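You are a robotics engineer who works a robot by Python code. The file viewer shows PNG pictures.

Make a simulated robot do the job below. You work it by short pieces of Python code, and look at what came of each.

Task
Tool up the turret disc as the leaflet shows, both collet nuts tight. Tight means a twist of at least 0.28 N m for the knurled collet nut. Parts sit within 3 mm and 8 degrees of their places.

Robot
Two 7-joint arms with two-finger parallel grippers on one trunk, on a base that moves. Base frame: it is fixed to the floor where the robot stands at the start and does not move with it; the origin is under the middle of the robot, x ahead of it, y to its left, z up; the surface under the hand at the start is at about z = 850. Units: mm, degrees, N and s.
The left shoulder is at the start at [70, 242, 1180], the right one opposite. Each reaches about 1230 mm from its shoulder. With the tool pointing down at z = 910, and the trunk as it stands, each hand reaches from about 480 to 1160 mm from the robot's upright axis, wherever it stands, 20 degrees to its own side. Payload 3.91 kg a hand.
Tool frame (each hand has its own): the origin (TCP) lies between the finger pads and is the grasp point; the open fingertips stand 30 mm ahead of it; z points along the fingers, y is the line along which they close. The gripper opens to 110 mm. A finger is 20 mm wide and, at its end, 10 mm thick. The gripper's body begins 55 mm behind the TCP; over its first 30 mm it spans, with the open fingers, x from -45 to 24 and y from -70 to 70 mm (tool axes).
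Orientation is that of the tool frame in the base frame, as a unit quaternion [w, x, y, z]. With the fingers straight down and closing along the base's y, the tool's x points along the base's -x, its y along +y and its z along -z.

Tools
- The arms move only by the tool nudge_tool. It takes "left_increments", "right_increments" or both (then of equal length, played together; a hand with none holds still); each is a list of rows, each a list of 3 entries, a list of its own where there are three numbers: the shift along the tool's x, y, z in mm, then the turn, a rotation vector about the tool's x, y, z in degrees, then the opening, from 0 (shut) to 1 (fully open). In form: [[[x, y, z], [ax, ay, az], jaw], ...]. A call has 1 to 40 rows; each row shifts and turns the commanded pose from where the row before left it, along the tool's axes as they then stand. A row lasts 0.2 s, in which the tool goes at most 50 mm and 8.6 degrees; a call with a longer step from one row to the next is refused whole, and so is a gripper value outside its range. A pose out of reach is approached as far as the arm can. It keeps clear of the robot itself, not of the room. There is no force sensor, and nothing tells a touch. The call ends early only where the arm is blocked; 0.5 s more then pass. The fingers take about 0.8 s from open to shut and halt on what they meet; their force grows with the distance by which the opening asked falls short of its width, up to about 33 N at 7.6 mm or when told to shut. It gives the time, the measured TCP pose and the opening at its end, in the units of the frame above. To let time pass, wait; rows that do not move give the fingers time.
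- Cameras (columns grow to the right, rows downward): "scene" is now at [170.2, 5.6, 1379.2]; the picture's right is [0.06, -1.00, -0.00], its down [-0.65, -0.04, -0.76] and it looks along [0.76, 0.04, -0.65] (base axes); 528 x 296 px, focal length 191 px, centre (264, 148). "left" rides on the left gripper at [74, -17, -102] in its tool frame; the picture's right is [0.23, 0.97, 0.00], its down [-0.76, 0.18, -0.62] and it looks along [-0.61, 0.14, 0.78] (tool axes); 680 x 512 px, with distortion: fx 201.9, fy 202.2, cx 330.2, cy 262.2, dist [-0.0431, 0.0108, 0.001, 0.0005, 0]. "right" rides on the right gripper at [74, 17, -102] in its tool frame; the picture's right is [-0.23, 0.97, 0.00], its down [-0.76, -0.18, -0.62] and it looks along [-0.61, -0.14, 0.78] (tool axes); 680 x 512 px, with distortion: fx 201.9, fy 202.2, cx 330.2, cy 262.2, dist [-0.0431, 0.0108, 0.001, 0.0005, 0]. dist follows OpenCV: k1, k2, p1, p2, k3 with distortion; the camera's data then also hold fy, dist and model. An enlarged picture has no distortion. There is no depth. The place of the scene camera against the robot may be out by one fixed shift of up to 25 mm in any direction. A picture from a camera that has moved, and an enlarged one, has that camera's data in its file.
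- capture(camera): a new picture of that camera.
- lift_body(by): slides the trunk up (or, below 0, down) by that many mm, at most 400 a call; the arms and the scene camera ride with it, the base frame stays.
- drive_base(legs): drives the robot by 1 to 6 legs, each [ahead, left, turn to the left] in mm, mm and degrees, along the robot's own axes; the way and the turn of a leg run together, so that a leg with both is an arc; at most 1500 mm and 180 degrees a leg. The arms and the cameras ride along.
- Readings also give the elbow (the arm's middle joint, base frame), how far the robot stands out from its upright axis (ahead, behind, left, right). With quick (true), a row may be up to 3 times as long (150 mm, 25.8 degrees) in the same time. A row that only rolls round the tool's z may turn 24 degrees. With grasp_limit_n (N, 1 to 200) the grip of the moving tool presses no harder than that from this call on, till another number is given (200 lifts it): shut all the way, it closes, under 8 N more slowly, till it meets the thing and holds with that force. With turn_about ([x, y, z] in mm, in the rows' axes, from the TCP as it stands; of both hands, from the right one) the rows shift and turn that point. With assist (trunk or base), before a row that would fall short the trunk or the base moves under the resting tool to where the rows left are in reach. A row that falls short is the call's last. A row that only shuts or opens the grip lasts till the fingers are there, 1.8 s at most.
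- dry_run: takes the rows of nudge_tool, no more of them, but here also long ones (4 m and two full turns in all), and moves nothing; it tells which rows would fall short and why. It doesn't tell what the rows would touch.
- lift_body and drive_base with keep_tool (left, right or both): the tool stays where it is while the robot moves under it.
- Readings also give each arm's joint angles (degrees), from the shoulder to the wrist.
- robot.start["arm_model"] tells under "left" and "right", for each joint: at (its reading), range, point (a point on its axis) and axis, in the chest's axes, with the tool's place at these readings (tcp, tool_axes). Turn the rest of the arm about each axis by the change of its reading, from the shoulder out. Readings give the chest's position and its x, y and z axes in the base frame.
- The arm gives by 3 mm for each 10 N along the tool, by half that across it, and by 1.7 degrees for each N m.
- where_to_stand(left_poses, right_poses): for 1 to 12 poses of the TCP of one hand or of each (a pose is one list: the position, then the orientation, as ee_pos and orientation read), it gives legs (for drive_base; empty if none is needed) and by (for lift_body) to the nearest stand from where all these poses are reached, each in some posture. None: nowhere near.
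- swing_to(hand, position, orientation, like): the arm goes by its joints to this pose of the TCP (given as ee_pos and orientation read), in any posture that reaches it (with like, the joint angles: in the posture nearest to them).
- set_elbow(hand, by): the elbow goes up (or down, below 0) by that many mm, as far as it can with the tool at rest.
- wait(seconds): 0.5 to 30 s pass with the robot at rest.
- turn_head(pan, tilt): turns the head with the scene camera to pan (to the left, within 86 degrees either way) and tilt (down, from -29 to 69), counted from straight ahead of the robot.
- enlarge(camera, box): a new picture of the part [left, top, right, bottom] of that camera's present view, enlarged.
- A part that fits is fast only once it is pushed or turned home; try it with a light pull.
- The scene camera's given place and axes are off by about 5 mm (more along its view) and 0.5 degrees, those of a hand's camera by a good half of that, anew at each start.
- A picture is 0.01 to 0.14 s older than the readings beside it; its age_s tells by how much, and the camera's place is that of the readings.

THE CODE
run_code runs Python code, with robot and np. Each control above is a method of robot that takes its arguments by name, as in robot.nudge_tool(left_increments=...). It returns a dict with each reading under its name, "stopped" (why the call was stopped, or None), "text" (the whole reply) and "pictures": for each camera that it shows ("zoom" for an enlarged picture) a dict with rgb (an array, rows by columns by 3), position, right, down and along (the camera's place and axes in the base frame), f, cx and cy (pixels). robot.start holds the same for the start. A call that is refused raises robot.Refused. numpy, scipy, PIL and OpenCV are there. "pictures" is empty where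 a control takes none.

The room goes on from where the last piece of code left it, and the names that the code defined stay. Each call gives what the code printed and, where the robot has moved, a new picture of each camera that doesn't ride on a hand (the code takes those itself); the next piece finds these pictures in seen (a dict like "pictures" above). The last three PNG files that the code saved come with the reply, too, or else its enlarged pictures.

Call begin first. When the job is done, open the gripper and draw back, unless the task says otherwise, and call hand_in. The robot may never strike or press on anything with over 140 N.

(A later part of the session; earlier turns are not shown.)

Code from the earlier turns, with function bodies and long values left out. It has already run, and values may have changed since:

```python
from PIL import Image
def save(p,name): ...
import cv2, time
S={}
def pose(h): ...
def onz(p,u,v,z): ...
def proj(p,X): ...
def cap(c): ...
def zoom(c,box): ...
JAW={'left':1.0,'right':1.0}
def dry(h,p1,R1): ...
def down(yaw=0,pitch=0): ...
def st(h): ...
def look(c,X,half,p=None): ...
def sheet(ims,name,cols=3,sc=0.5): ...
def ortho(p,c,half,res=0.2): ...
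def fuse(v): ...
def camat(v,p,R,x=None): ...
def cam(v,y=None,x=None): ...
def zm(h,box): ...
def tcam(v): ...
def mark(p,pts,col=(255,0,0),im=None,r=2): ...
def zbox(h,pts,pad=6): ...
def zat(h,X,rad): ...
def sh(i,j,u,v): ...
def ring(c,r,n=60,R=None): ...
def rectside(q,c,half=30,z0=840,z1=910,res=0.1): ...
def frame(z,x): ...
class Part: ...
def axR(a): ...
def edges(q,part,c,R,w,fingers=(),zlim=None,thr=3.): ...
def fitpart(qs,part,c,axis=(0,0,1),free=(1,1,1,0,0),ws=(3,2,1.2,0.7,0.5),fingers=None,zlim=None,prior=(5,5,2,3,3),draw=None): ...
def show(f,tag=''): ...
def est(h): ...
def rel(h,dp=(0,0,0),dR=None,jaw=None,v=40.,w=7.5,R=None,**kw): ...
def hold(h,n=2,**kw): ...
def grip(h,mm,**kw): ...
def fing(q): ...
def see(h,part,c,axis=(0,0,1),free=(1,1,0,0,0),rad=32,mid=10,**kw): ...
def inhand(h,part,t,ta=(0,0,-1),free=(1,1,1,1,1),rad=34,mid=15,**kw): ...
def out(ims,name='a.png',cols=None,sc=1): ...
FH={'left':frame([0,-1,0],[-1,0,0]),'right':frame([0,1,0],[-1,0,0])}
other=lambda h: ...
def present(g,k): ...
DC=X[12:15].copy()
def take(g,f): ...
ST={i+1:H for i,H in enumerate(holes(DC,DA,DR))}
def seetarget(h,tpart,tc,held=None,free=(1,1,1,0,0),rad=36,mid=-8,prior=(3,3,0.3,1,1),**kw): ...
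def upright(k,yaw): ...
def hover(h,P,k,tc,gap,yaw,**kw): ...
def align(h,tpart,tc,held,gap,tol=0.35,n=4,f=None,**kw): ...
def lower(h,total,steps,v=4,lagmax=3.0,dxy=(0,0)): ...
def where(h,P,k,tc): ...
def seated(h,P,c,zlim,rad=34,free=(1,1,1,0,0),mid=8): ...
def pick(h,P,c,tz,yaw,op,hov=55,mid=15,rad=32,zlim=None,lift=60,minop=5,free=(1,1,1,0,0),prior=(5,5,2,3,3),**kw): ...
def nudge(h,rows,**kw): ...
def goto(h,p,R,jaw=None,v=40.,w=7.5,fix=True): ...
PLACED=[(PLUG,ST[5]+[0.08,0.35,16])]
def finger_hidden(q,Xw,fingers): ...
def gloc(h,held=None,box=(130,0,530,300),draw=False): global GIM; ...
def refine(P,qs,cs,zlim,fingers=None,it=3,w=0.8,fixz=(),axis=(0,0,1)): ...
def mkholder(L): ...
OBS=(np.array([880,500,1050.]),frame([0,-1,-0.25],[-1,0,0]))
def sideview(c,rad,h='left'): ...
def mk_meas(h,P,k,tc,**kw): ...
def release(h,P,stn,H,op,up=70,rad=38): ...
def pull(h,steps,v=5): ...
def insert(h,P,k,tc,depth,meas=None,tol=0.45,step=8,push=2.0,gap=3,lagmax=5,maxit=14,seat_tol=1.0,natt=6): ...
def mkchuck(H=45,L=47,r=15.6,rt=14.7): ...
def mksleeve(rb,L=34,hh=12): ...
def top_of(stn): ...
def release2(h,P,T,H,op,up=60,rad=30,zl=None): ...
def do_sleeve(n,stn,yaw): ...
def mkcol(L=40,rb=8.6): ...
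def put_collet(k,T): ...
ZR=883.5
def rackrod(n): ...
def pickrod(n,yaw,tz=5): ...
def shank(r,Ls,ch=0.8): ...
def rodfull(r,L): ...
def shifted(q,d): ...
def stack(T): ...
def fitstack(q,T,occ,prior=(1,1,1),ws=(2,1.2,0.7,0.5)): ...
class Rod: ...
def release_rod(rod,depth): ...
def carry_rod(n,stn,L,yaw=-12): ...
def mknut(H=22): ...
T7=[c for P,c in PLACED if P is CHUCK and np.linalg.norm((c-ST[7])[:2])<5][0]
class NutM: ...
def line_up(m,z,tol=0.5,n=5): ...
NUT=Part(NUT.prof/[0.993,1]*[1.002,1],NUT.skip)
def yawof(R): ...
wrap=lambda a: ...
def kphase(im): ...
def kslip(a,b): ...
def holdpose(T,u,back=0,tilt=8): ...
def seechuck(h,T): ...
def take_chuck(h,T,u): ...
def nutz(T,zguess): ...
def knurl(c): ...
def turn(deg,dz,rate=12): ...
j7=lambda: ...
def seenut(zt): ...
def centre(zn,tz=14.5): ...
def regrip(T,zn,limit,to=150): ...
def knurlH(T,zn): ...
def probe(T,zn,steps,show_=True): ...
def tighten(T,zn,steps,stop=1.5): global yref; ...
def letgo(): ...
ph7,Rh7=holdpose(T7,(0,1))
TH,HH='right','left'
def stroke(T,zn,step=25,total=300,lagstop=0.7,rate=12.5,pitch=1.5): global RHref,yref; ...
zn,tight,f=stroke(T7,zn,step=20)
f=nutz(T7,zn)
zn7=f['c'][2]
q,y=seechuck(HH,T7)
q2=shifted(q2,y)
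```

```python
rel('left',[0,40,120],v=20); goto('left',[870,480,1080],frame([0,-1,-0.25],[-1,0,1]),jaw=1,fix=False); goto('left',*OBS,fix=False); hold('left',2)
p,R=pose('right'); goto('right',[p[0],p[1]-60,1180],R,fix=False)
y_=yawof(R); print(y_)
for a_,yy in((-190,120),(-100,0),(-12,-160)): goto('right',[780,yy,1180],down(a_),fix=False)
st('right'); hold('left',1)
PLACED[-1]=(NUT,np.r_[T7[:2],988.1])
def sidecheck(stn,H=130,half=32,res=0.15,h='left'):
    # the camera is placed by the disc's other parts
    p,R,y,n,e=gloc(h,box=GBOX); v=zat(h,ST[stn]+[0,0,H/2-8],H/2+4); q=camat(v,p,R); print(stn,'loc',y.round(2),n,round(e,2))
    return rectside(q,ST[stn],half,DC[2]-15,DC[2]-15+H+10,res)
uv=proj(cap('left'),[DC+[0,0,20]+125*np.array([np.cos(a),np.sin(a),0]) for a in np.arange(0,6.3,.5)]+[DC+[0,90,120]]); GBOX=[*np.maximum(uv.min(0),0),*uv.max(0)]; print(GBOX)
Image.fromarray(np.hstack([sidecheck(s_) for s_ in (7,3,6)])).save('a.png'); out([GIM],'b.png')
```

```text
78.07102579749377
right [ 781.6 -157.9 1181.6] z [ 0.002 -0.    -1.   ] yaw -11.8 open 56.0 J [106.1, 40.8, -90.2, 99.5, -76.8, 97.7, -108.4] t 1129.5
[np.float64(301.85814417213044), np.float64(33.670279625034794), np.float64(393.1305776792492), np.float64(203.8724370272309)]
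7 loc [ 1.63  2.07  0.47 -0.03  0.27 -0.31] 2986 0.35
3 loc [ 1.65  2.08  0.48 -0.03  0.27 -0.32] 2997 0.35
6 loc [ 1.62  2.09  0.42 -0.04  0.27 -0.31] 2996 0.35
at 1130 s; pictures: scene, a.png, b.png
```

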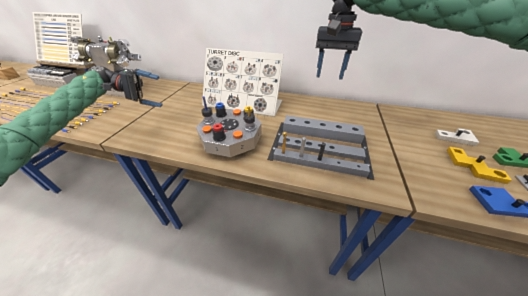

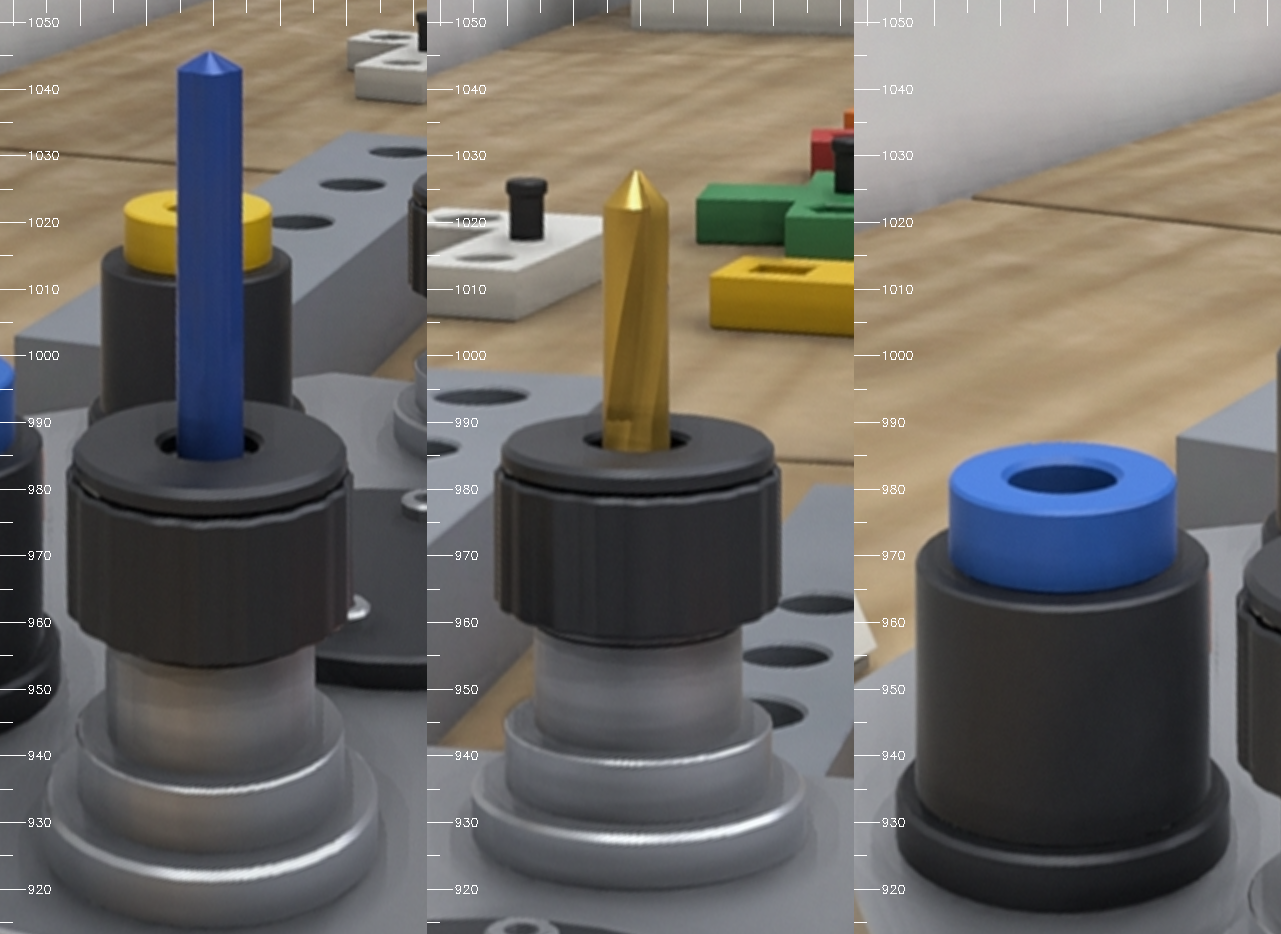

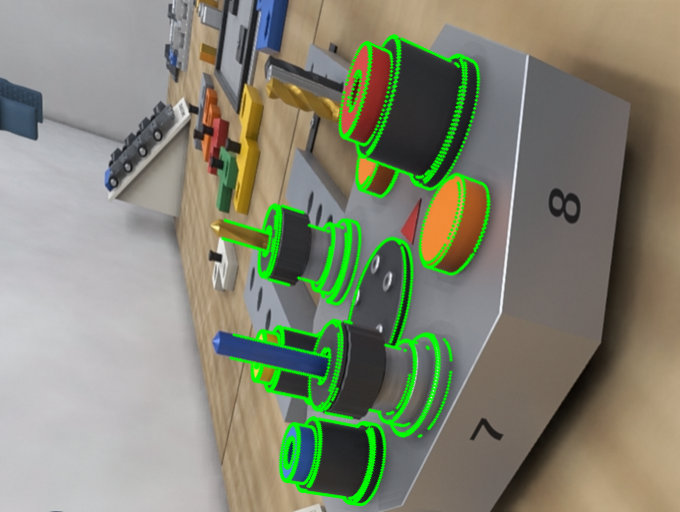

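```python
PLACED[:]=[(P,np.r_[c[:2],987.7]) if P is NUT else (P,c) for P,c in PLACED]
g,T,im=carry_rod('mill',6,104); Image.fromarray(im).save('b.png')
rod=Rod('mill',g,104,T); rod(); out(rod.ims)
```

```text
c [ 695.17 -163.29  883.5 ] a [0. 0. 1.] err 0.04 n 79/78
   t [ 1.22  1.11 55.75]
 c [ 695.65 -162.89  883.5 ] a [0. 0. 1.] err 0.05 n 80/78
   t [-1.69  0.91  7.06]
 c [ 694.74 -162.82  883.5 ] a [0. 0. 1.] err 0.05 n 79/78
   t [0.58 0.65 4.71]
 open 15.1
  up [ 1.6 -0.1  3.7] [11.9, 2.9, 1183.0]
  up [-1.   0.8 14.5] [12.1, 3.0, 1183.0]
  up [ 1.6 -2.2 28.1] [11.9, 2.9, 1183.0]
top [ 912.5  246.4 1104. ] T [912.9 245.4 982.4]
  joint yr [ 0.16 -0.21 -1.53] yl [0.12 1.46 0.54] tool [ -0.25   0.35 108.15] [ 0.007 -0.003 -1.   ] err 0.07 178  tip-hole [ 0.97 -0.18 17.  ] tilt [-0.04  0.07]
at 1151 s; pictures: scene, b.png, a.png
```

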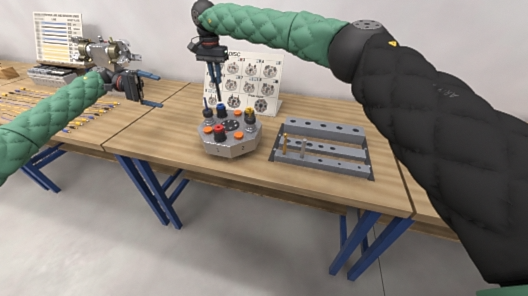

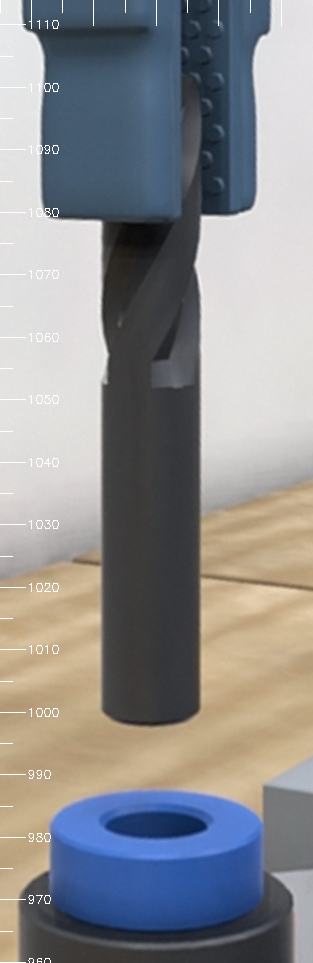

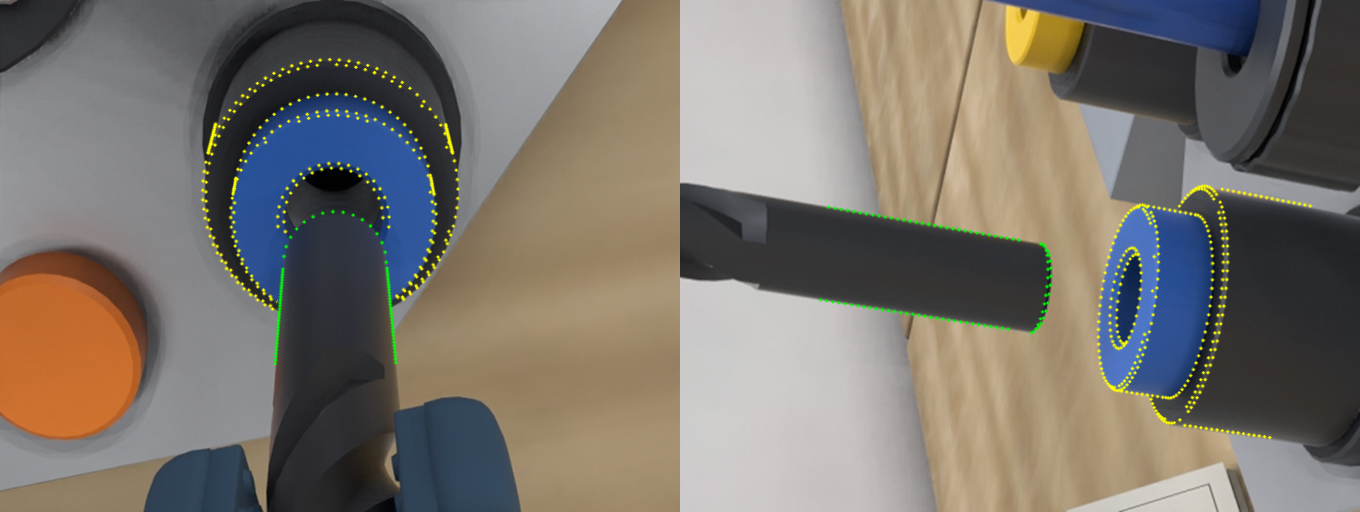

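```python
def bottom(rod,depth):
    ok=insert('right',None,None,rod.T,depth,meas=rod,step=9,natt=7,tol=0.4,gap=3.5,lagmax=3,maxit=11,seat_tol=2.0)
    d,ax,p,R=rod()
    for i in range(5):
        if d[2]>-30: return False,d
        rel('right',[0,0,-2.],v=2); hold('right',1); d2,ax,p,R=rod(); moved=d[2]-d2[2]; d=d2
        if moved<0.5: return True,d
    return False,d
ok,d=bottom(rod,46); print(ok,d)
q=sideview(T+[0,0,20],60); out(rod.ims+[q['rgb']],cols=3,sc=0.8)
```

```text
joint yr [ 0.16 -0.26 -1.68] yl [0.12 1.44 0.54] tool [ -0.29   0.39 108.07] [ 0.008 -0.003 -1.   ] err 0.07 177  tip-hole [ 1.01 -0.21 16.96] tilt [-0.11  0.08]
  joint yr [ 0.11 -0.27 -1.17] yl [0.3  0.75 0.33] tool [ -0.27   0.37 108.25] [ 0.007 -0.003 -1.   ] err 0.07 178  tip-hole [0.95 0.18 4.54] tilt [-0.06  0.19]
  joint yr [ 0.16 -0.29 -1.35] yl [0.06 1.65 0.63] tool [ -0.24   0.36 108.2 ] [ 0.008 -0.002 -1.   ] err 0.06 178  tip-hole [ 0.35 -0.43  4.37] tilt [-0.11  0.21]
  joint yr [ 0.14 -0.28 -1.5 ] yl [0.07 1.57 0.52] tool [ -0.25   0.37 108.13] [ 0.008 -0.002 -1.   ] err 0.07 177  tip-hole [-0.49 -1.    3.75] tilt [-0.08  0.16]
  joint yr [ 0.06 -0.19 -1.03] yl [0.07 1.73 0.53] tool [ -0.29   0.28 108.34] [ 0.008 -0.002 -1.   ] err 0.08 178  tip-hole [0.15 0.26 3.5 ] tilt [-0.04  0.23]
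  tip-hole [-0.22  0.11 -3.72] tilt [-0.05  0.29]
  tip-hole [-0.7  -0.29 -9.16] tilt [-0.1   0.35]
  tip-hole [ -0.22  -0.67 -19.01] tilt [0.  0.3]
  tip-hole [  0.32  -0.43 -27.82] tilt [0.06 0.37]
  tip-hole [ -0.05  -1.08 -37.67] tilt [0.02 0.22]
  tip-hole [  0.2    0.14 -45.55] tilt [0.03 0.3 ]
  tip-hole [ -0.01   0.16 -46.19] tilt [-0.08  0.24]
  seated, lag 1.8
  tip-hole [ -0.01   0.16 -46.2 ] tilt [-0.09  0.25]
  tip-hole [ -0.02   0.17 -46.19] tilt [-0.13  0.25]
True [ -0.0163333    0.17400064 -46.19320921]
at 1163 s; pictures: scene, a.png
```

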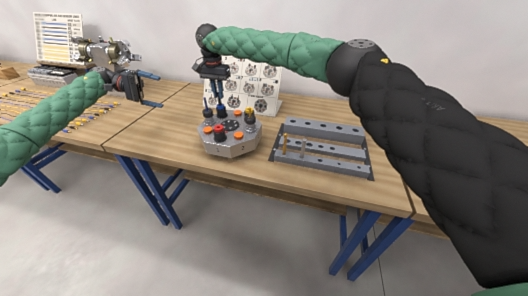

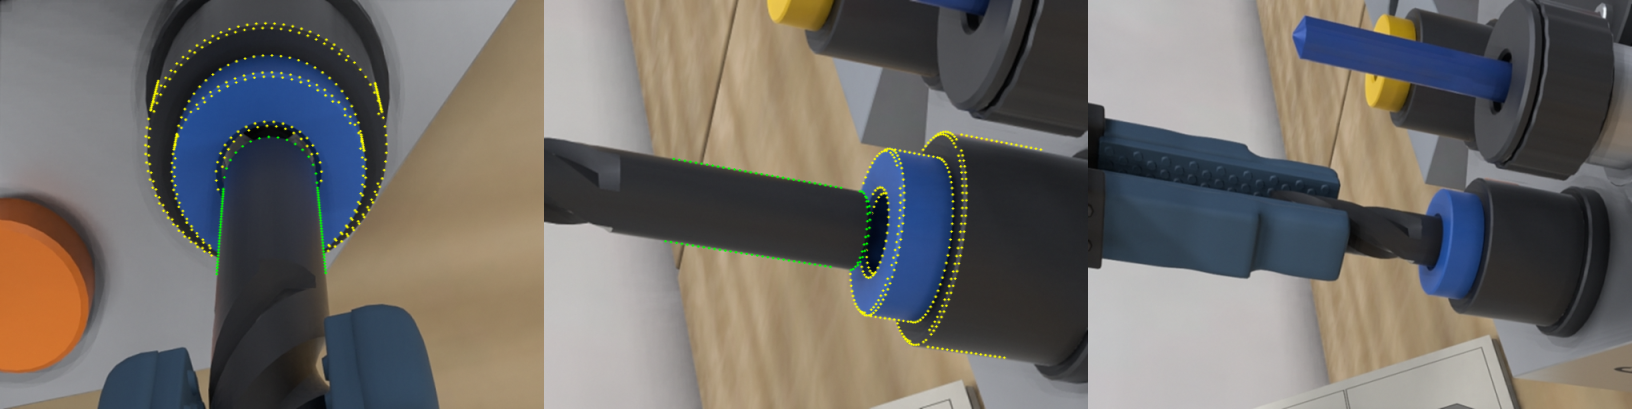

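```python
rel('right',[0,0,2.5]); im6=release_rod(rod,46)
goto('left',OBS[0]+[85,0,0],OBS[1],fix=False); hold('left',1)
g,T,im=carry_rod('reamer',4,112)
rod=Rod('reamer',g,112,T); rod(); out(rod.ims)
Image.fromarray(im6).save('b.png'); Image.fromarray(im).save('c.png')
```

```text
c [708.27 -96.65 883.5 ] a [0. 0. 1.] err 0.05 n 85/84
   t [ 1.73  2.08 54.81]
 c [709.91 -97.04 883.5 ] a [0. 0. 1.] err 0.05 n 85/84
   t [ 1.55 -0.52  8.01]
 c [709.81 -96.37 883.5 ] a [0. 0. 1.] err 0.04 n 85/84
   t [0.18 0.06 4.77]
 open 12.6
  up [-0.7 -0.4  5. ] [13.4, 1.6, 1182.8]
  up [-0.3 -1.3 13.9] [13.4, 1.7, 1182.8]
  up [-1.3 -0.8 28.9] [13.4, 1.6, 1182.8]
top [ 884.4  116.1 1112.8] T [884.9 117.  982.4]
  joint yr [ 0.22 -0.37 -1.56] yl [0.28 0.74 1.14] tool [  0.89   0.7  116.75] [-0.001 -0.011 -1.   ] err 0.12 40  tip-hole [-0.22 -0.63 16.99] tilt [ 0.39 -0.47]
at 1192 s; pictures: scene, a.png, b.png, c.png
```

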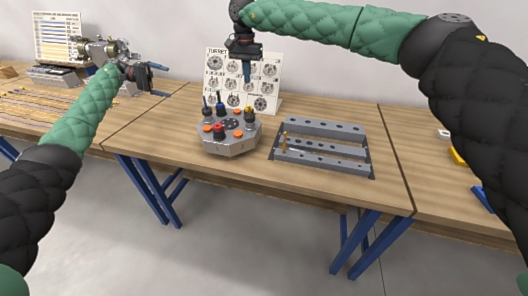

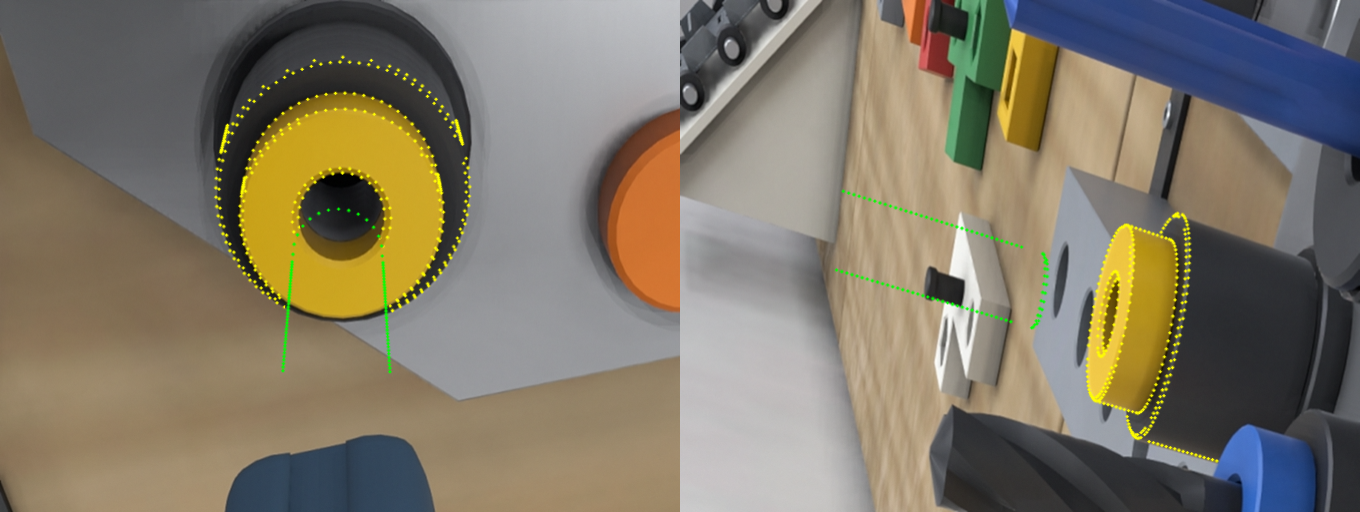

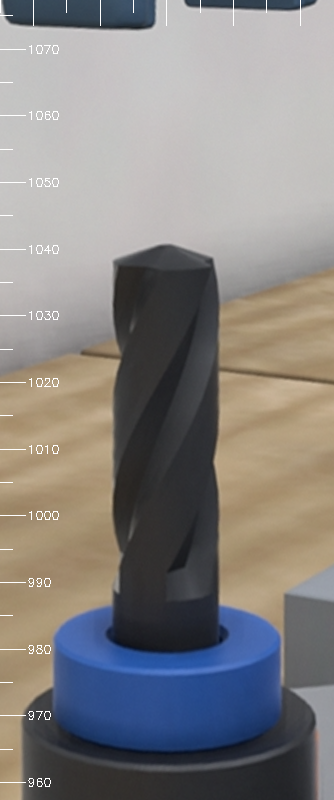

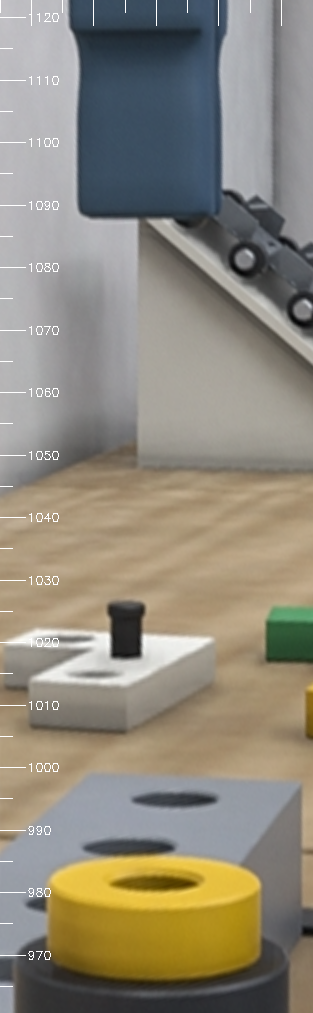

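```python
st('right')
a=zoom('scene',[180,80,390,200]); b=zoom('scene',[130,140,400,292])
out([a['rgb'],b['rgb']],'a.png',2,1); out([cap('right')['rgb'],cap('left')['rgb']],'b.png')
save(zoom('scene',[255,110,345,180]),'c.png')
```

```text
right [ 884.8  116.9 1116.7] z [-0.004 -0.002 -1.   ] yaw -11.9 open 0.1 J [100.7, 10.7, -91.3, 71.8, -80.6, 93.7, -106.8] t 1191.8
at 1192 s; pictures: a.png, b.png, c.png
```

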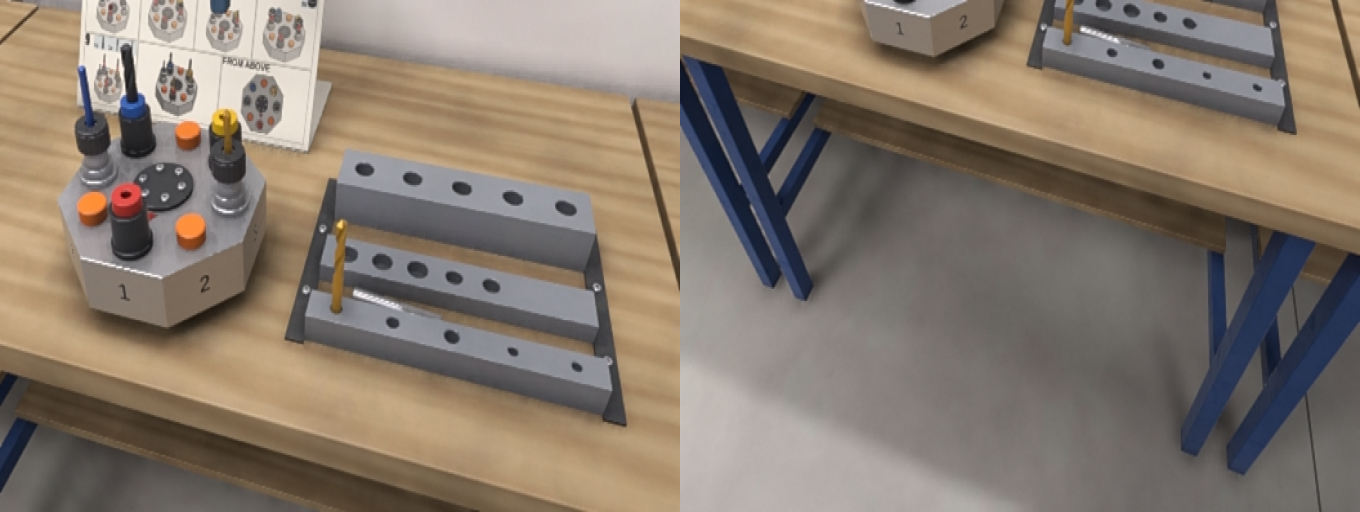

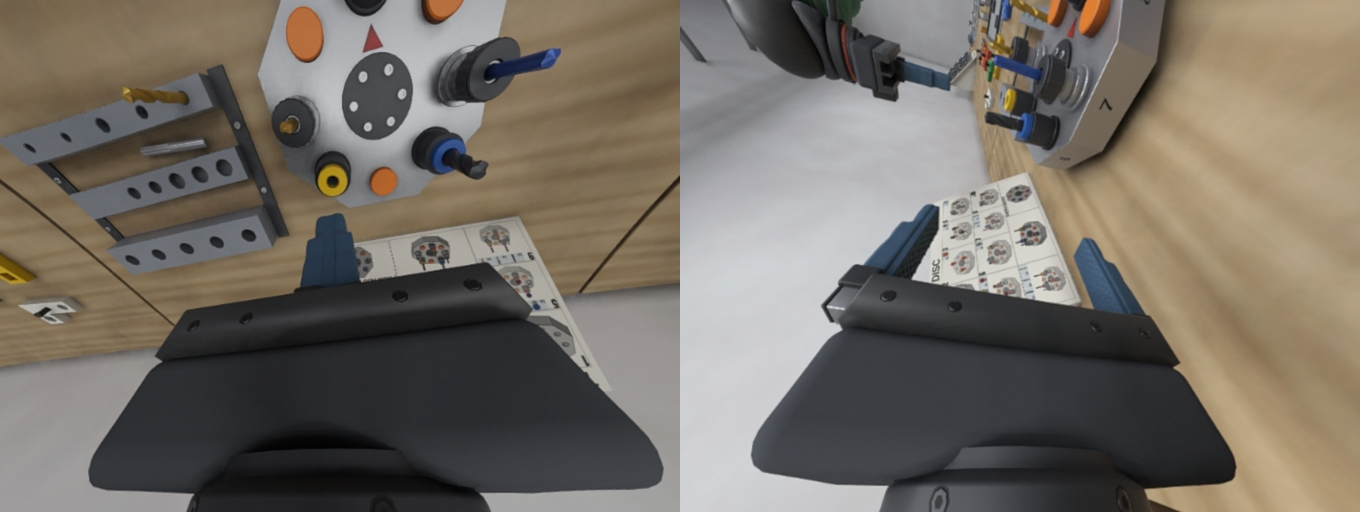

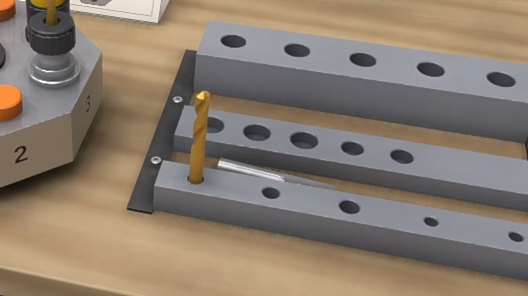

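```python
import os,glob
fs=sorted(glob.glob('*.png')+glob.glob('*/*.png'),key=os.path.getmtime); print(len(fs),fs[-45:])
goto('right',[870,100,1150],down(-12),jaw=30/110,fix=False)
goto('right',[790,-110,1150],down(-60),fix=False)
goto('right',[760,-130,1040],down(-102),fix=False); hold('right',2)
vA=cam(zat('right',[765,-100,857],95)); save(vA,'a.png'); Image.fromarray(ortho(vA,[765,-100,857],100,0.25)).save('b.png')
```

```text
2651 ['pics/1736_right.png', 'pics/3147_left.png', 'pics/1653_right.png', 'pics/2988_zoom.png', 'pics/4074_zoom.png', 'pics/1873_zoom.png', 'pics/2782_left.png', 'pics/4111_zoom.png', 'pics/2249_zoom.png', 'pics/3400_left.png', 'pics/3383_left.png', 'pics/3380_zoom.png', 'pics/1785_zoom.png', 'pics/1725_right.png', 'pics/313_right.png', 'pics/1858_zoom.png', 'pics/3821_right.png', 'pics/2357_left.png', 'pics/1511_right.png', 'pics/3792_zoom.png', 'pics/086_zoom.png', 'pics/2723_zoom.png', 'pics/1615_zoom.png', 'pics/1341_scene.png', 'pics/374_right.png', 'pics/4037_right.png', 'pics/723_zoom.png', 'pics/3166_zoom.png', 'pics/1531_right.png', 'pics/149_zoom.png', 'pics/1777_zoom.png', 'pics/061_left.png', 'pics/2727_zoom.png', 'pics/604_right.png', 'pics/2645_zoom.png', 'pics/1538_zoom.png', 'pics/1801_right.png', 'pics/3386_zoom.png', 'pics/835_right.png', 'pics/2868_zoom.png', 'pics/2114_zoom.png', 'pics/3529_left.png', 'a.png', 'b.png', 'c.png']
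at 1198 s; pictures: scene, a.png, b.png
```

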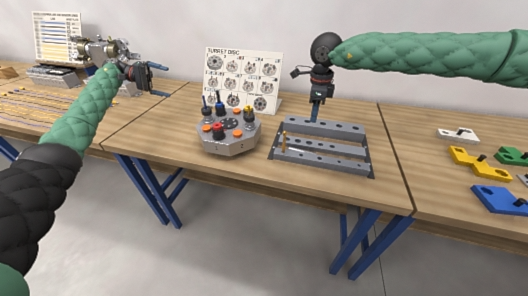

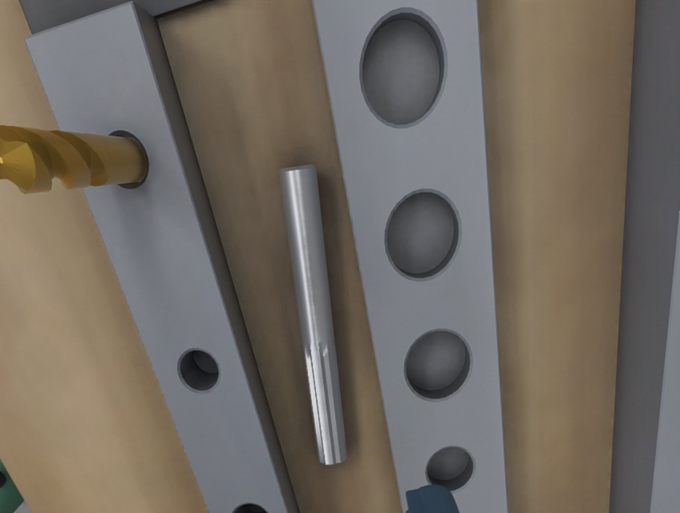

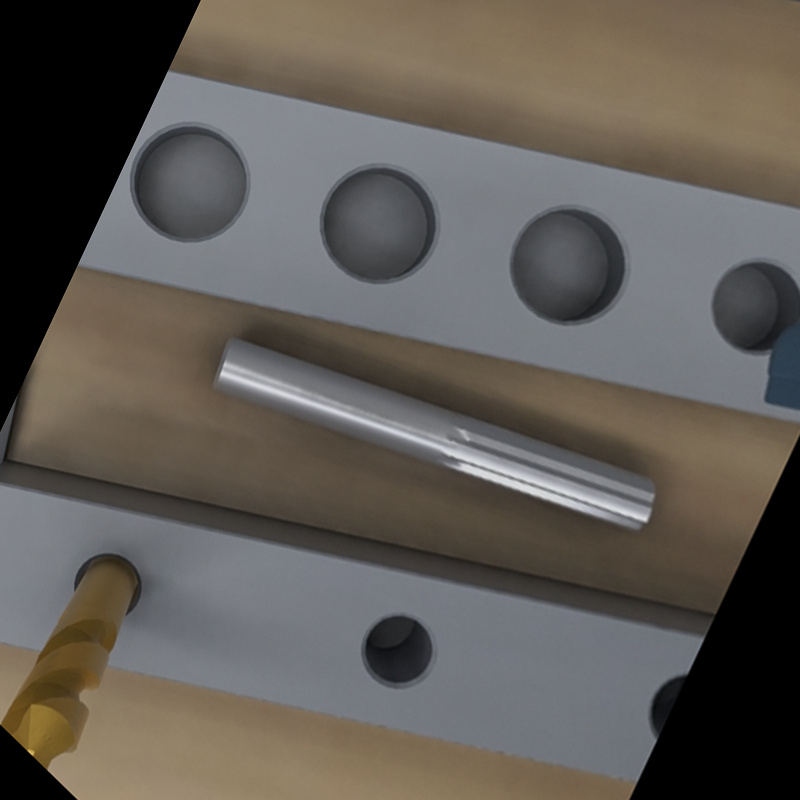

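```python
fs=sorted(glob.glob('pics/*.png'),key=lambda s:int(os.path.basename(s).split('_')[0])); print(fs[-50:])
rs=[f_ for f_ in fs[-60:] if f_.endswith('_right.png')]; print(rs)
ims=[]
for f_ in rs[-20:]:
    im=np.array(Image.open(f_).convert('RGB'))[90:300,220:470].copy(); im=cv2.resize(im,(680,512)); cv2.putText(im,f_[5:9],(10,40),0,1.4,(255,0,0),3); ims.append(im)
sheet(ims,'a.png',5,0.45)
```

```text
['pics/4105_right.png', 'pics/4106_zoom.png', 'pics/4107_left.png', 'pics/4108_zoom.png', 'pics/4111_zoom.png', 'pics/4114_zoom.png', 'pics/4117_zoom.png', 'pics/4120_zoom.png', 'pics/4123_zoom.png', 'pics/4126_zoom.png', 'pics/4129_zoom.png', 'pics/4130_zoom.png', 'pics/4133_zoom.png', 'pics/4135_left.png', 'pics/4136_zoom.png', 'pics/4137_scene.png', 'pics/4144_left.png', 'pics/4145_zoom.png', 'pics/4152_right.png', 'pics/4155_right.png', 'pics/4156_zoom.png', 'pics/4159_right.png', 'pics/4160_zoom.png', 'pics/4163_right.png', 'pics/4164_zoom.png', 'pics/4167_right.png', 'pics/4168_right.png', 'pics/4171_right.png', 'pics/4172_right.png', 'pics/4175_right.png', 'pics/4176_right.png', 'pics/4179_right.png', 'pics/4185_right.png', 'pics/4188_right.png', 'pics/4190_left.png', 'pics/4191_zoom.png', 'pics/4192_zoom.png', 'pics/4193_right.png', 'pics/4194_zoom.png', 'pics/4195_left.png', 'pics/4196_zoom.png', 'pics/4197_scene.png', 'pics/4198_zoom.png', 'pics/4199_zoom.png', 'pics/4200_right.png', 'pics/4201_left.png', 'pics/4202_zoom.png', 'pics/4207_right.png', 'pics/4208_zoom.png', 'pics/4209_scene.png']
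['pics/4091_right.png', 'pics/4098_right.png', 'pics/4105_right.png', 'pics/4152_right.png', 'pics/4155_right.png', 'pics/4159_right.png', 'pics/4163_right.png', 'pics/4167_right.png', 'pics/4168_right.png', 'pics/4171_right.png', 'pics/4172_right.png', 'pics/4175_right.png', 'pics/4176_right.png', 'pics/4179_right.png', 'pics/4185_right.png', 'pics/4188_right.png', 'pics/4193_right.png', 'pics/4200_right.png', 'pics/4207_right.png']
at 1198 s; pictures: a.png
```

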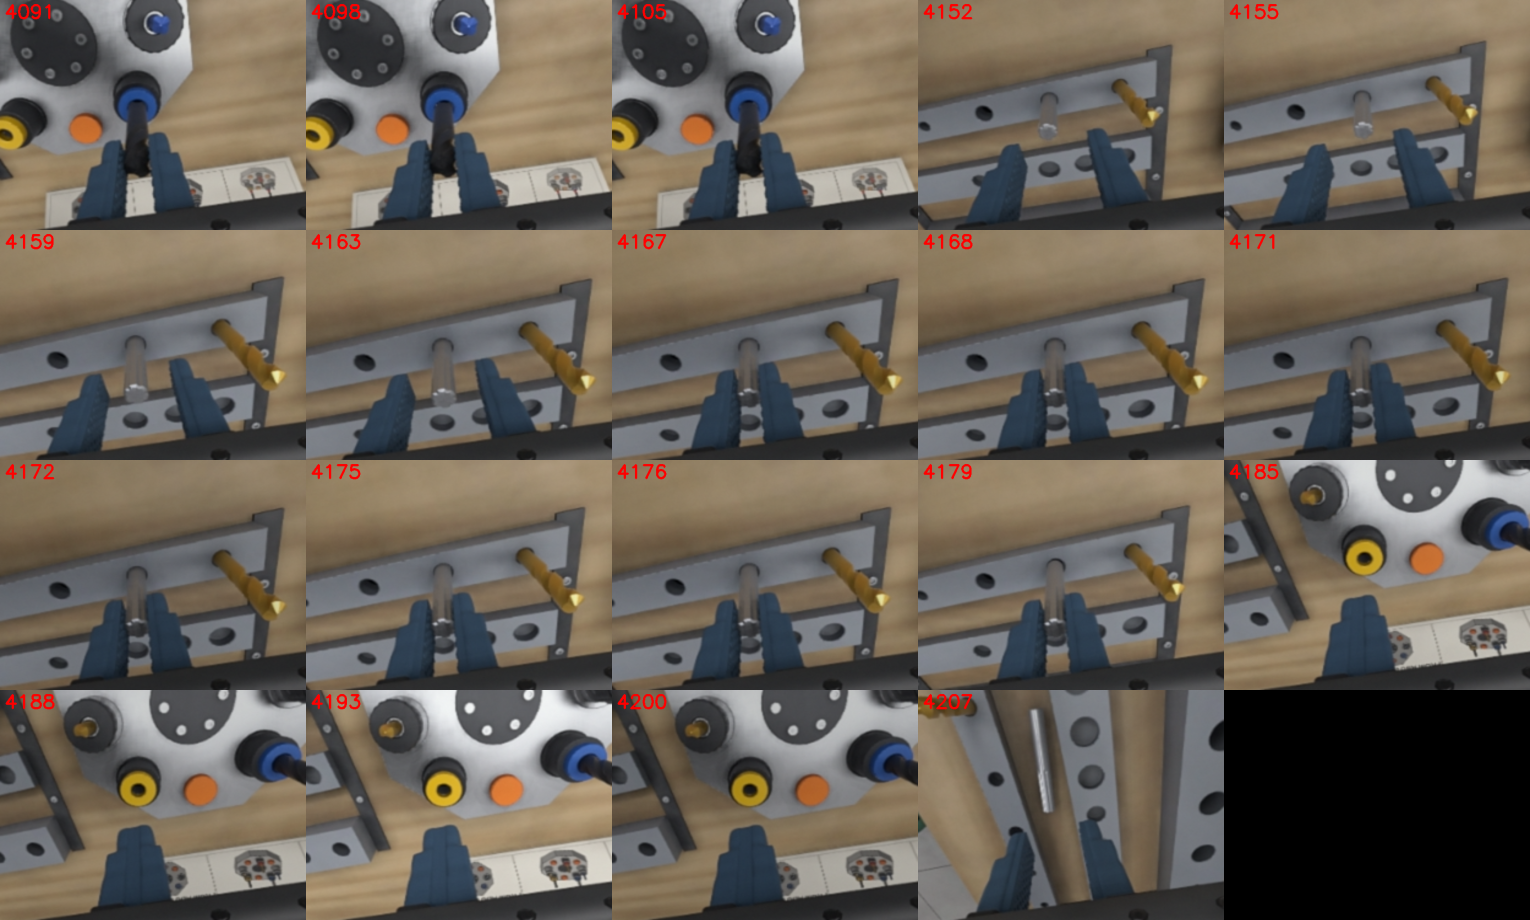

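```python
REAM=Part([(0,0),(5.8,0),(6.95,-1.4),(6.95,-59),(6.95,-111.2),(6.2,-112),(0,-112)],skip=(3,))
af=np.array([-0.318,-0.948,0]); af/=np.linalg.norm(af); cf=np.array([738.7,-162,857.])
f=fitpart(vA,REAM,cf,af,free=(1,0,1,0,1)); show(f); cf,af=f['c'],f['a']
nrm=np.array([0.977,-0.214,0]); ncoord=lambda X_:(np.array(X_)-[710.3,-96.6,0])@nrm
print('row 1 face',[round(ncoord(onz(vA,u,v,ZR)),1) for u,v in((134,5),(283,510))],'row 2 face',[round(ncoord(onz(vA,u,v,871)),1) for u,v in((313,3),(400,508))])
print('rod',ncoord(cf),ncoord(cf-45*af),ncoord(cf-112*af))
goto('right',[790,-300,1120],down(-40),fix=False)
HP=np.array([795,-175,1010.])
print(dry('right',HP+[0,-160,60],frame([0,1,-0.3],[-1,0,0])))
goto('right',HP+[0,-160,60],frame([0,1,-0.3],[-1,0,0]),jaw=44/110,fix=False); st('right'); print(dry('right',HP,FH['right']))
goto('left',[880,480,1160],frame([0,-1,-0.8],[-1,0,0]),fix=False); goto('left',[780,400,1170],down(30),jaw=22/110,fix=False)
yawp=np.degrees(np.arctan2(-af[1],-af[0])); print(yawp)
G0=cf-45*af
goto('left',[G0[0],G0[1],1150],down(yawp),fix=False); goto('left',[G0[0],G0[1],945],down(yawp),v=20); st('left')
def seerod():
    q=cam(zat('left',cf-35*af,62)); f=fitpart(q,REAM,cf,af,free=(1,0,1,0,1),fingers=fing(q)); f['q']=q; f['t']=(f['c']-45*f['a']-q['p'])@q['R']; f['ta']=f['a']@q['R']; show(f); print('  grip point in tool',f['t'].round(2),f['ta'].round(3)); return f
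f2=seerod(); out(f['ims']+f2['ims'])
```

```text
c [ 738.58 -161.22  857.  ] a [-0.32  -0.947  0.   ] err 0.18 n 208/214
row 1 face [np.float64(18.1), np.float64(16.2)] row 2 face [np.float64(70.0), np.float64(69.2)]
rod 41.46263704426566 46.400495947162646 53.75241920258713
every row is in reach
right [ 793.5 -334.6 1070.3] z [ 0.002  0.958 -0.285] yaw 0.2 open 43.8 J [70.7, 64.5, -69.6, 94.0, -28.2, 64.4, -168.5] t 1203.8
every row is in reach
71.34643779320079
left [ 752.1 -117.8  945.3] z [ 0.001 -0.004 -1.   ] yaw 71.0 open 21.9 J [88.4, 17.1, -92.4, 94.7, -92.2, 86.6, -31.3] t 1216.4
 c [ 738.5  -161.61  857.  ] a [-0.316 -0.949  0.   ] err 0.17 n 150/165
  grip point in tool [ 0.36 -0.66 87.92] [ 1.    -0.008  0.004]
at 1216 s; pictures: scene, a.png
```

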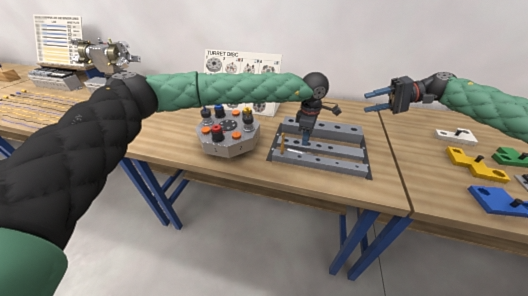

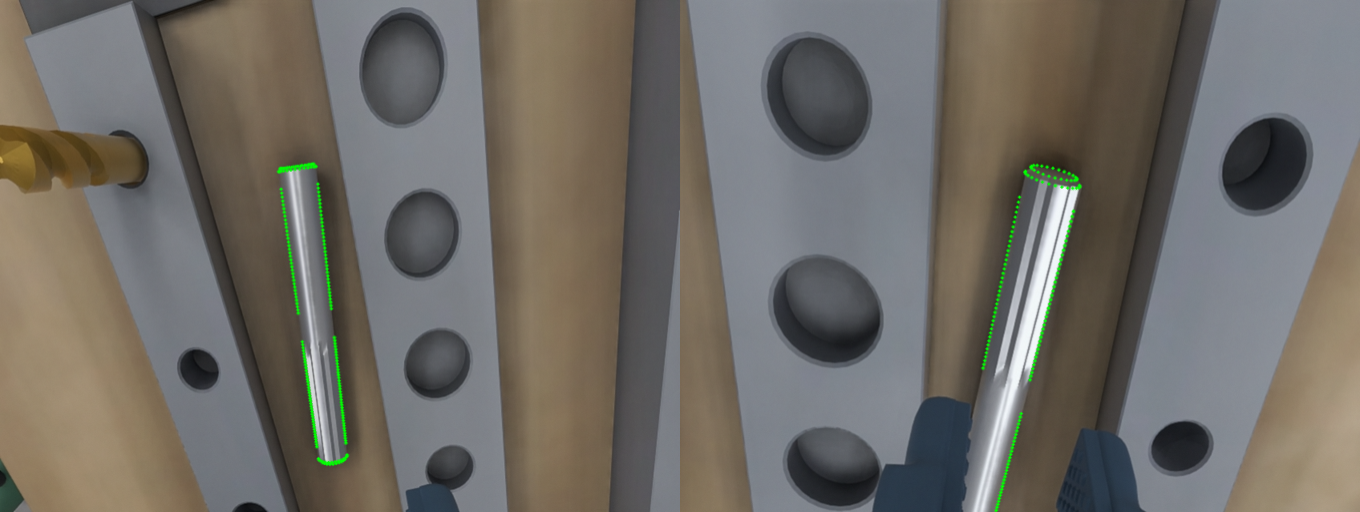

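```python
el=np.array(S['left_elbow']); wr=np.array([752,-118,1071.]); print(el)
for X_ in ([815,105,1027],[745,215,982],[725,-31,979]):
    t=np.clip((X_-wr)@(el-wr)/((el-wr)@(el-wr)),0,1); print(X_,np.linalg.norm(wr+t*(el-wr)-X_).round())
JAW['left']=21/110
f=f2
for tz_ in (62,50,42,42,34,28,24.5):
    e=f['t']-[0,-1.1,tz_]
    if abs(e[2])<1.5 and abs(e[1])<0.5 and tz_>30: continue
    rel('left',f['q']['R']@(e*[0.7,0.8,1]),v=5); hold('left',1); f=seerod()
    if f['t'][2]-tz_>2.5: print('held up'); break
    if tz_<45 and abs(f['t'][1]+1.1)>1.3:
        rel('left',f['q']['R']@np.array([0,0.7*(f['t'][1]+1.1),0])); hold('left',1); f=seerod()
st('left'); out(f['ims']); save(look('scene',G0+[0,0,20],30),'b.png')
```

```text
[ 596.3  364.9 1168.6]
[815, 105, 1027] 151.0
[745, 215, 982] 176.0
[725, -31, 979] 108.0
 c [ 738.09 -161.91  857.  ] a [-0.317 -0.949  0.   ] err 0.13 n 140/156
  grip point in tool [-0.66 -1.34 59.11] [ 1.    -0.008  0.004]
 c [ 739.75 -162.8   857.  ] a [-0.317 -0.948  0.   ] err 0.13 n 137/152
  grip point in tool [-0.37 -1.49 49.29] [ 1.    -0.007  0.004]
 c [ 739.45 -161.85  857.  ] a [-0.318 -0.948  0.   ] err 0.09 n 144/153
  grip point in tool [ 0.42 -0.59 43.89] [ 1.    -0.007  0.004]
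 c [ 738.21 -161.99  857.  ] a [-0.317 -0.948  0.   ] err 0.09 n 134/146
  grip point in tool [-0.24 -1.37 42.18] [ 1.    -0.007  0.005]
 c [ 738.72 -162.19  857.  ] a [-0.317 -0.949  0.   ] err 0.06 n 138/142
  grip point in tool [-0.14 -1.21 32.58] [ 1.    -0.007  0.005]
 c [ 739.34 -161.79  857.  ] a [-0.318 -0.948  0.   ] err 0.09 n 130/132
  grip point in tool [-0.39 -2.13 28.77] [ 1.    -0.006  0.005]
 c [ 739.28 -160.44  857.  ] a [-0.317 -0.948  0.   ] err 0.06 n 134/138
  grip point in tool [-0.17 -1.08 26.  ] [ 1.    -0.008  0.004]
left [ 752.1 -118.3  882.8] z [-0.002 -0.004 -1.   ] yaw 71.0 open 21.1 J [84.9, 16.7, -94.7, 93.6, -95.6, 83.7, -31.6] t 1224.2
at 1224 s; pictures: scene, a.png, b.png
```

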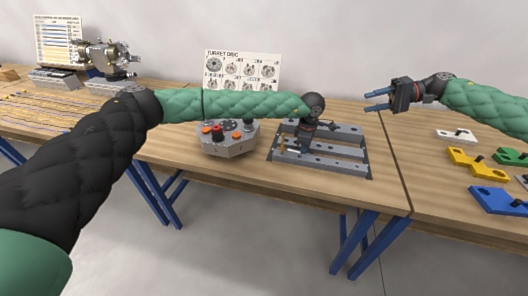

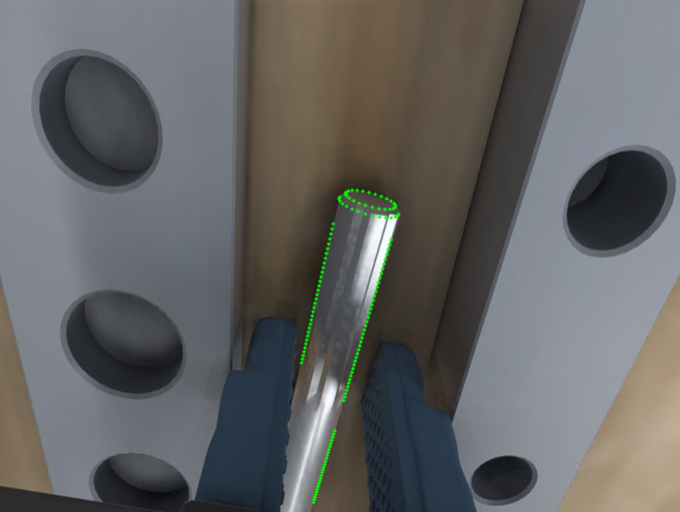

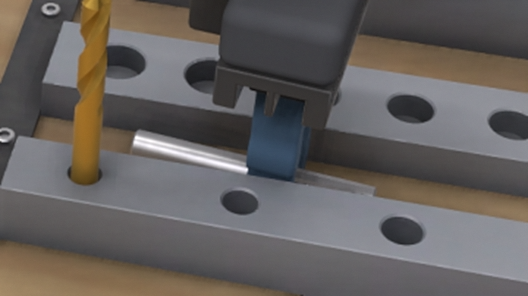

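```python
rel('left',[0,0,-2.2],v=2); hold('left',1); f=seerod(); st('left')
print('open',grip('left',0,grasp_limit_n=200))
def rodinleft(k):
    p,R=pose('left'); v=zat('left',p+R@(k['c']-30*k['a']),52); q=tcam(v)
    f=fitpart(q,REAM,k['c'],k['a'],free=(1,1,1,1,1),prior=(1,1,2,2,2),fingers=fing(q)); show(f,'in hand'); print('   open',S['left_opening']); return f
k=dict(c=(f['c']-f['q']['p'])@f['q']['R']+[0,1,0],a=f['ta'])
k=rodinleft(k); ims=k['ims']
for s_ in (6,14,30):
    rel('left',[0,0,s_],v=3); hold('left',2); k=rodinleft(k)
out(ims+k['ims'])
```

```text
c [ 739.13 -161.73  857.  ] a [-0.318 -0.948  0.   ] err 0.06 n 137/142
  grip point in tool [ 0.38 -0.4  23.08] [ 1.    -0.007  0.005]
left [ 753.5 -117.7  880.8] z [-0.002 -0.004 -1.   ] yaw 71.0 open 21.1 J [84.8, 16.7, -94.7, 93.4, -95.7, 83.5, -31.7] t 1225.1
open 13.0
in hand c [45.16  0.04 25.29] a [0.999 0.001 0.043] err 0.06 n 105/108
   open 13.0
in hand c [45.2   0.05 25.28] a [0.999 0.001 0.043] err 0.03 n 101/108
   open 13.0
in hand c [45.19  0.09 25.3 ] a [0.999 0.002 0.04 ] err 0.03 n 103/108
   open 13.0
in hand c [42.42  2.25 36.23] a [ 1.    -0.004  0.011] err 0.06 n 110/116
   open 12.9
at 1232 s; pictures: scene, a.png
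```

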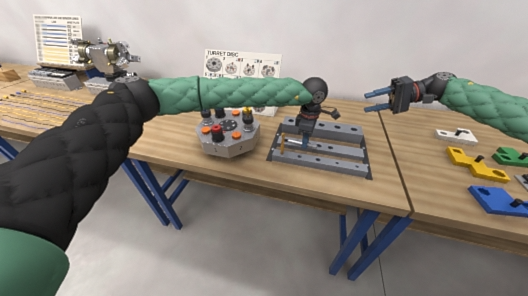

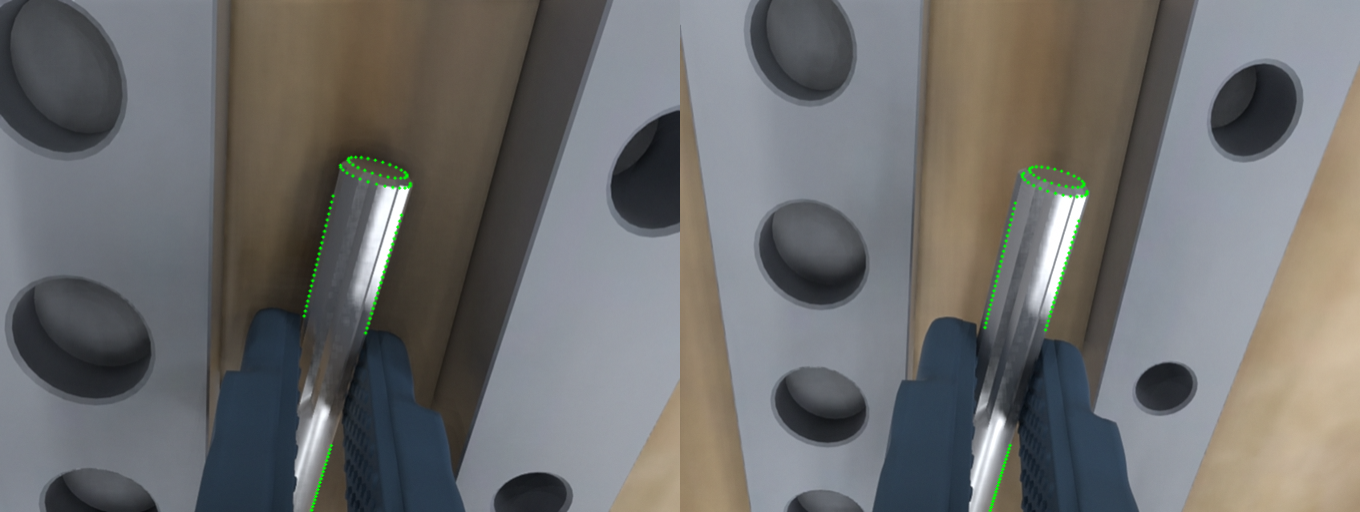

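```python
kL=dict(c=np.array([45.2,0.05,24.5]),a=np.array([1,0,0.01]))
rel('left',[10,0,60],v=6); print(S['left_opening'])
Rl=down(90); goto('left',HP+[0,5,0]-Rl@kL['c'],Rl,v=6,w=3); print(S['left_opening']); assert S['left_opening']>12
goto('right',HP+[0,-70,0],FH['right'],jaw=40/110,v=15)
hold('left',1)
p,R=est('left'); cw=p+R@kL['c']; aw=R@kL['a']
def seeend():
    global cw,aw
    pl,Rl_=est('left'); q=cam(zat('right',cw-35*aw,50)); ql=cam(zat('left',cw-20*aw,40)); occ=fing(q)+[(pl,Rl_,S['left_opening'])]
    f=fitpart(q,REAM,cw,aw,free=(1,1,1,1,1),prior=(1.5,1.5,1.5,2,2),ws=(2.5,1.5,1,0.6,0.5),fingers=occ); show(f); f['t']=(f['c']-q['p'])@q['R']; f['ta']=f['a']@q['R']; f['R']=q['R']; print('  end in right tool',f['t'].round(2),f['ta'].round(3)); f['ims'].append(ql['rgb']); return f
f=seeend(); print(cw,aw); out(f['ims']); save(look('scene',HP+[0,20,0],35),'b.png')
```

```text
12.9
12.9
 c [ 795.59 -170.21 1011.88] a [ 0.004 -1.    -0.002] err 0.05 n 131/133
  end in right tool [-0.31  1.45 74.94] [-0.002  0.003 -1.   ]
[ 795.34458979 -169.91945351 1010.81903971] [ 0.00227564 -1.00003923 -0.00404377]
at 1242 s; pictures: scene, a.png, b.png
```

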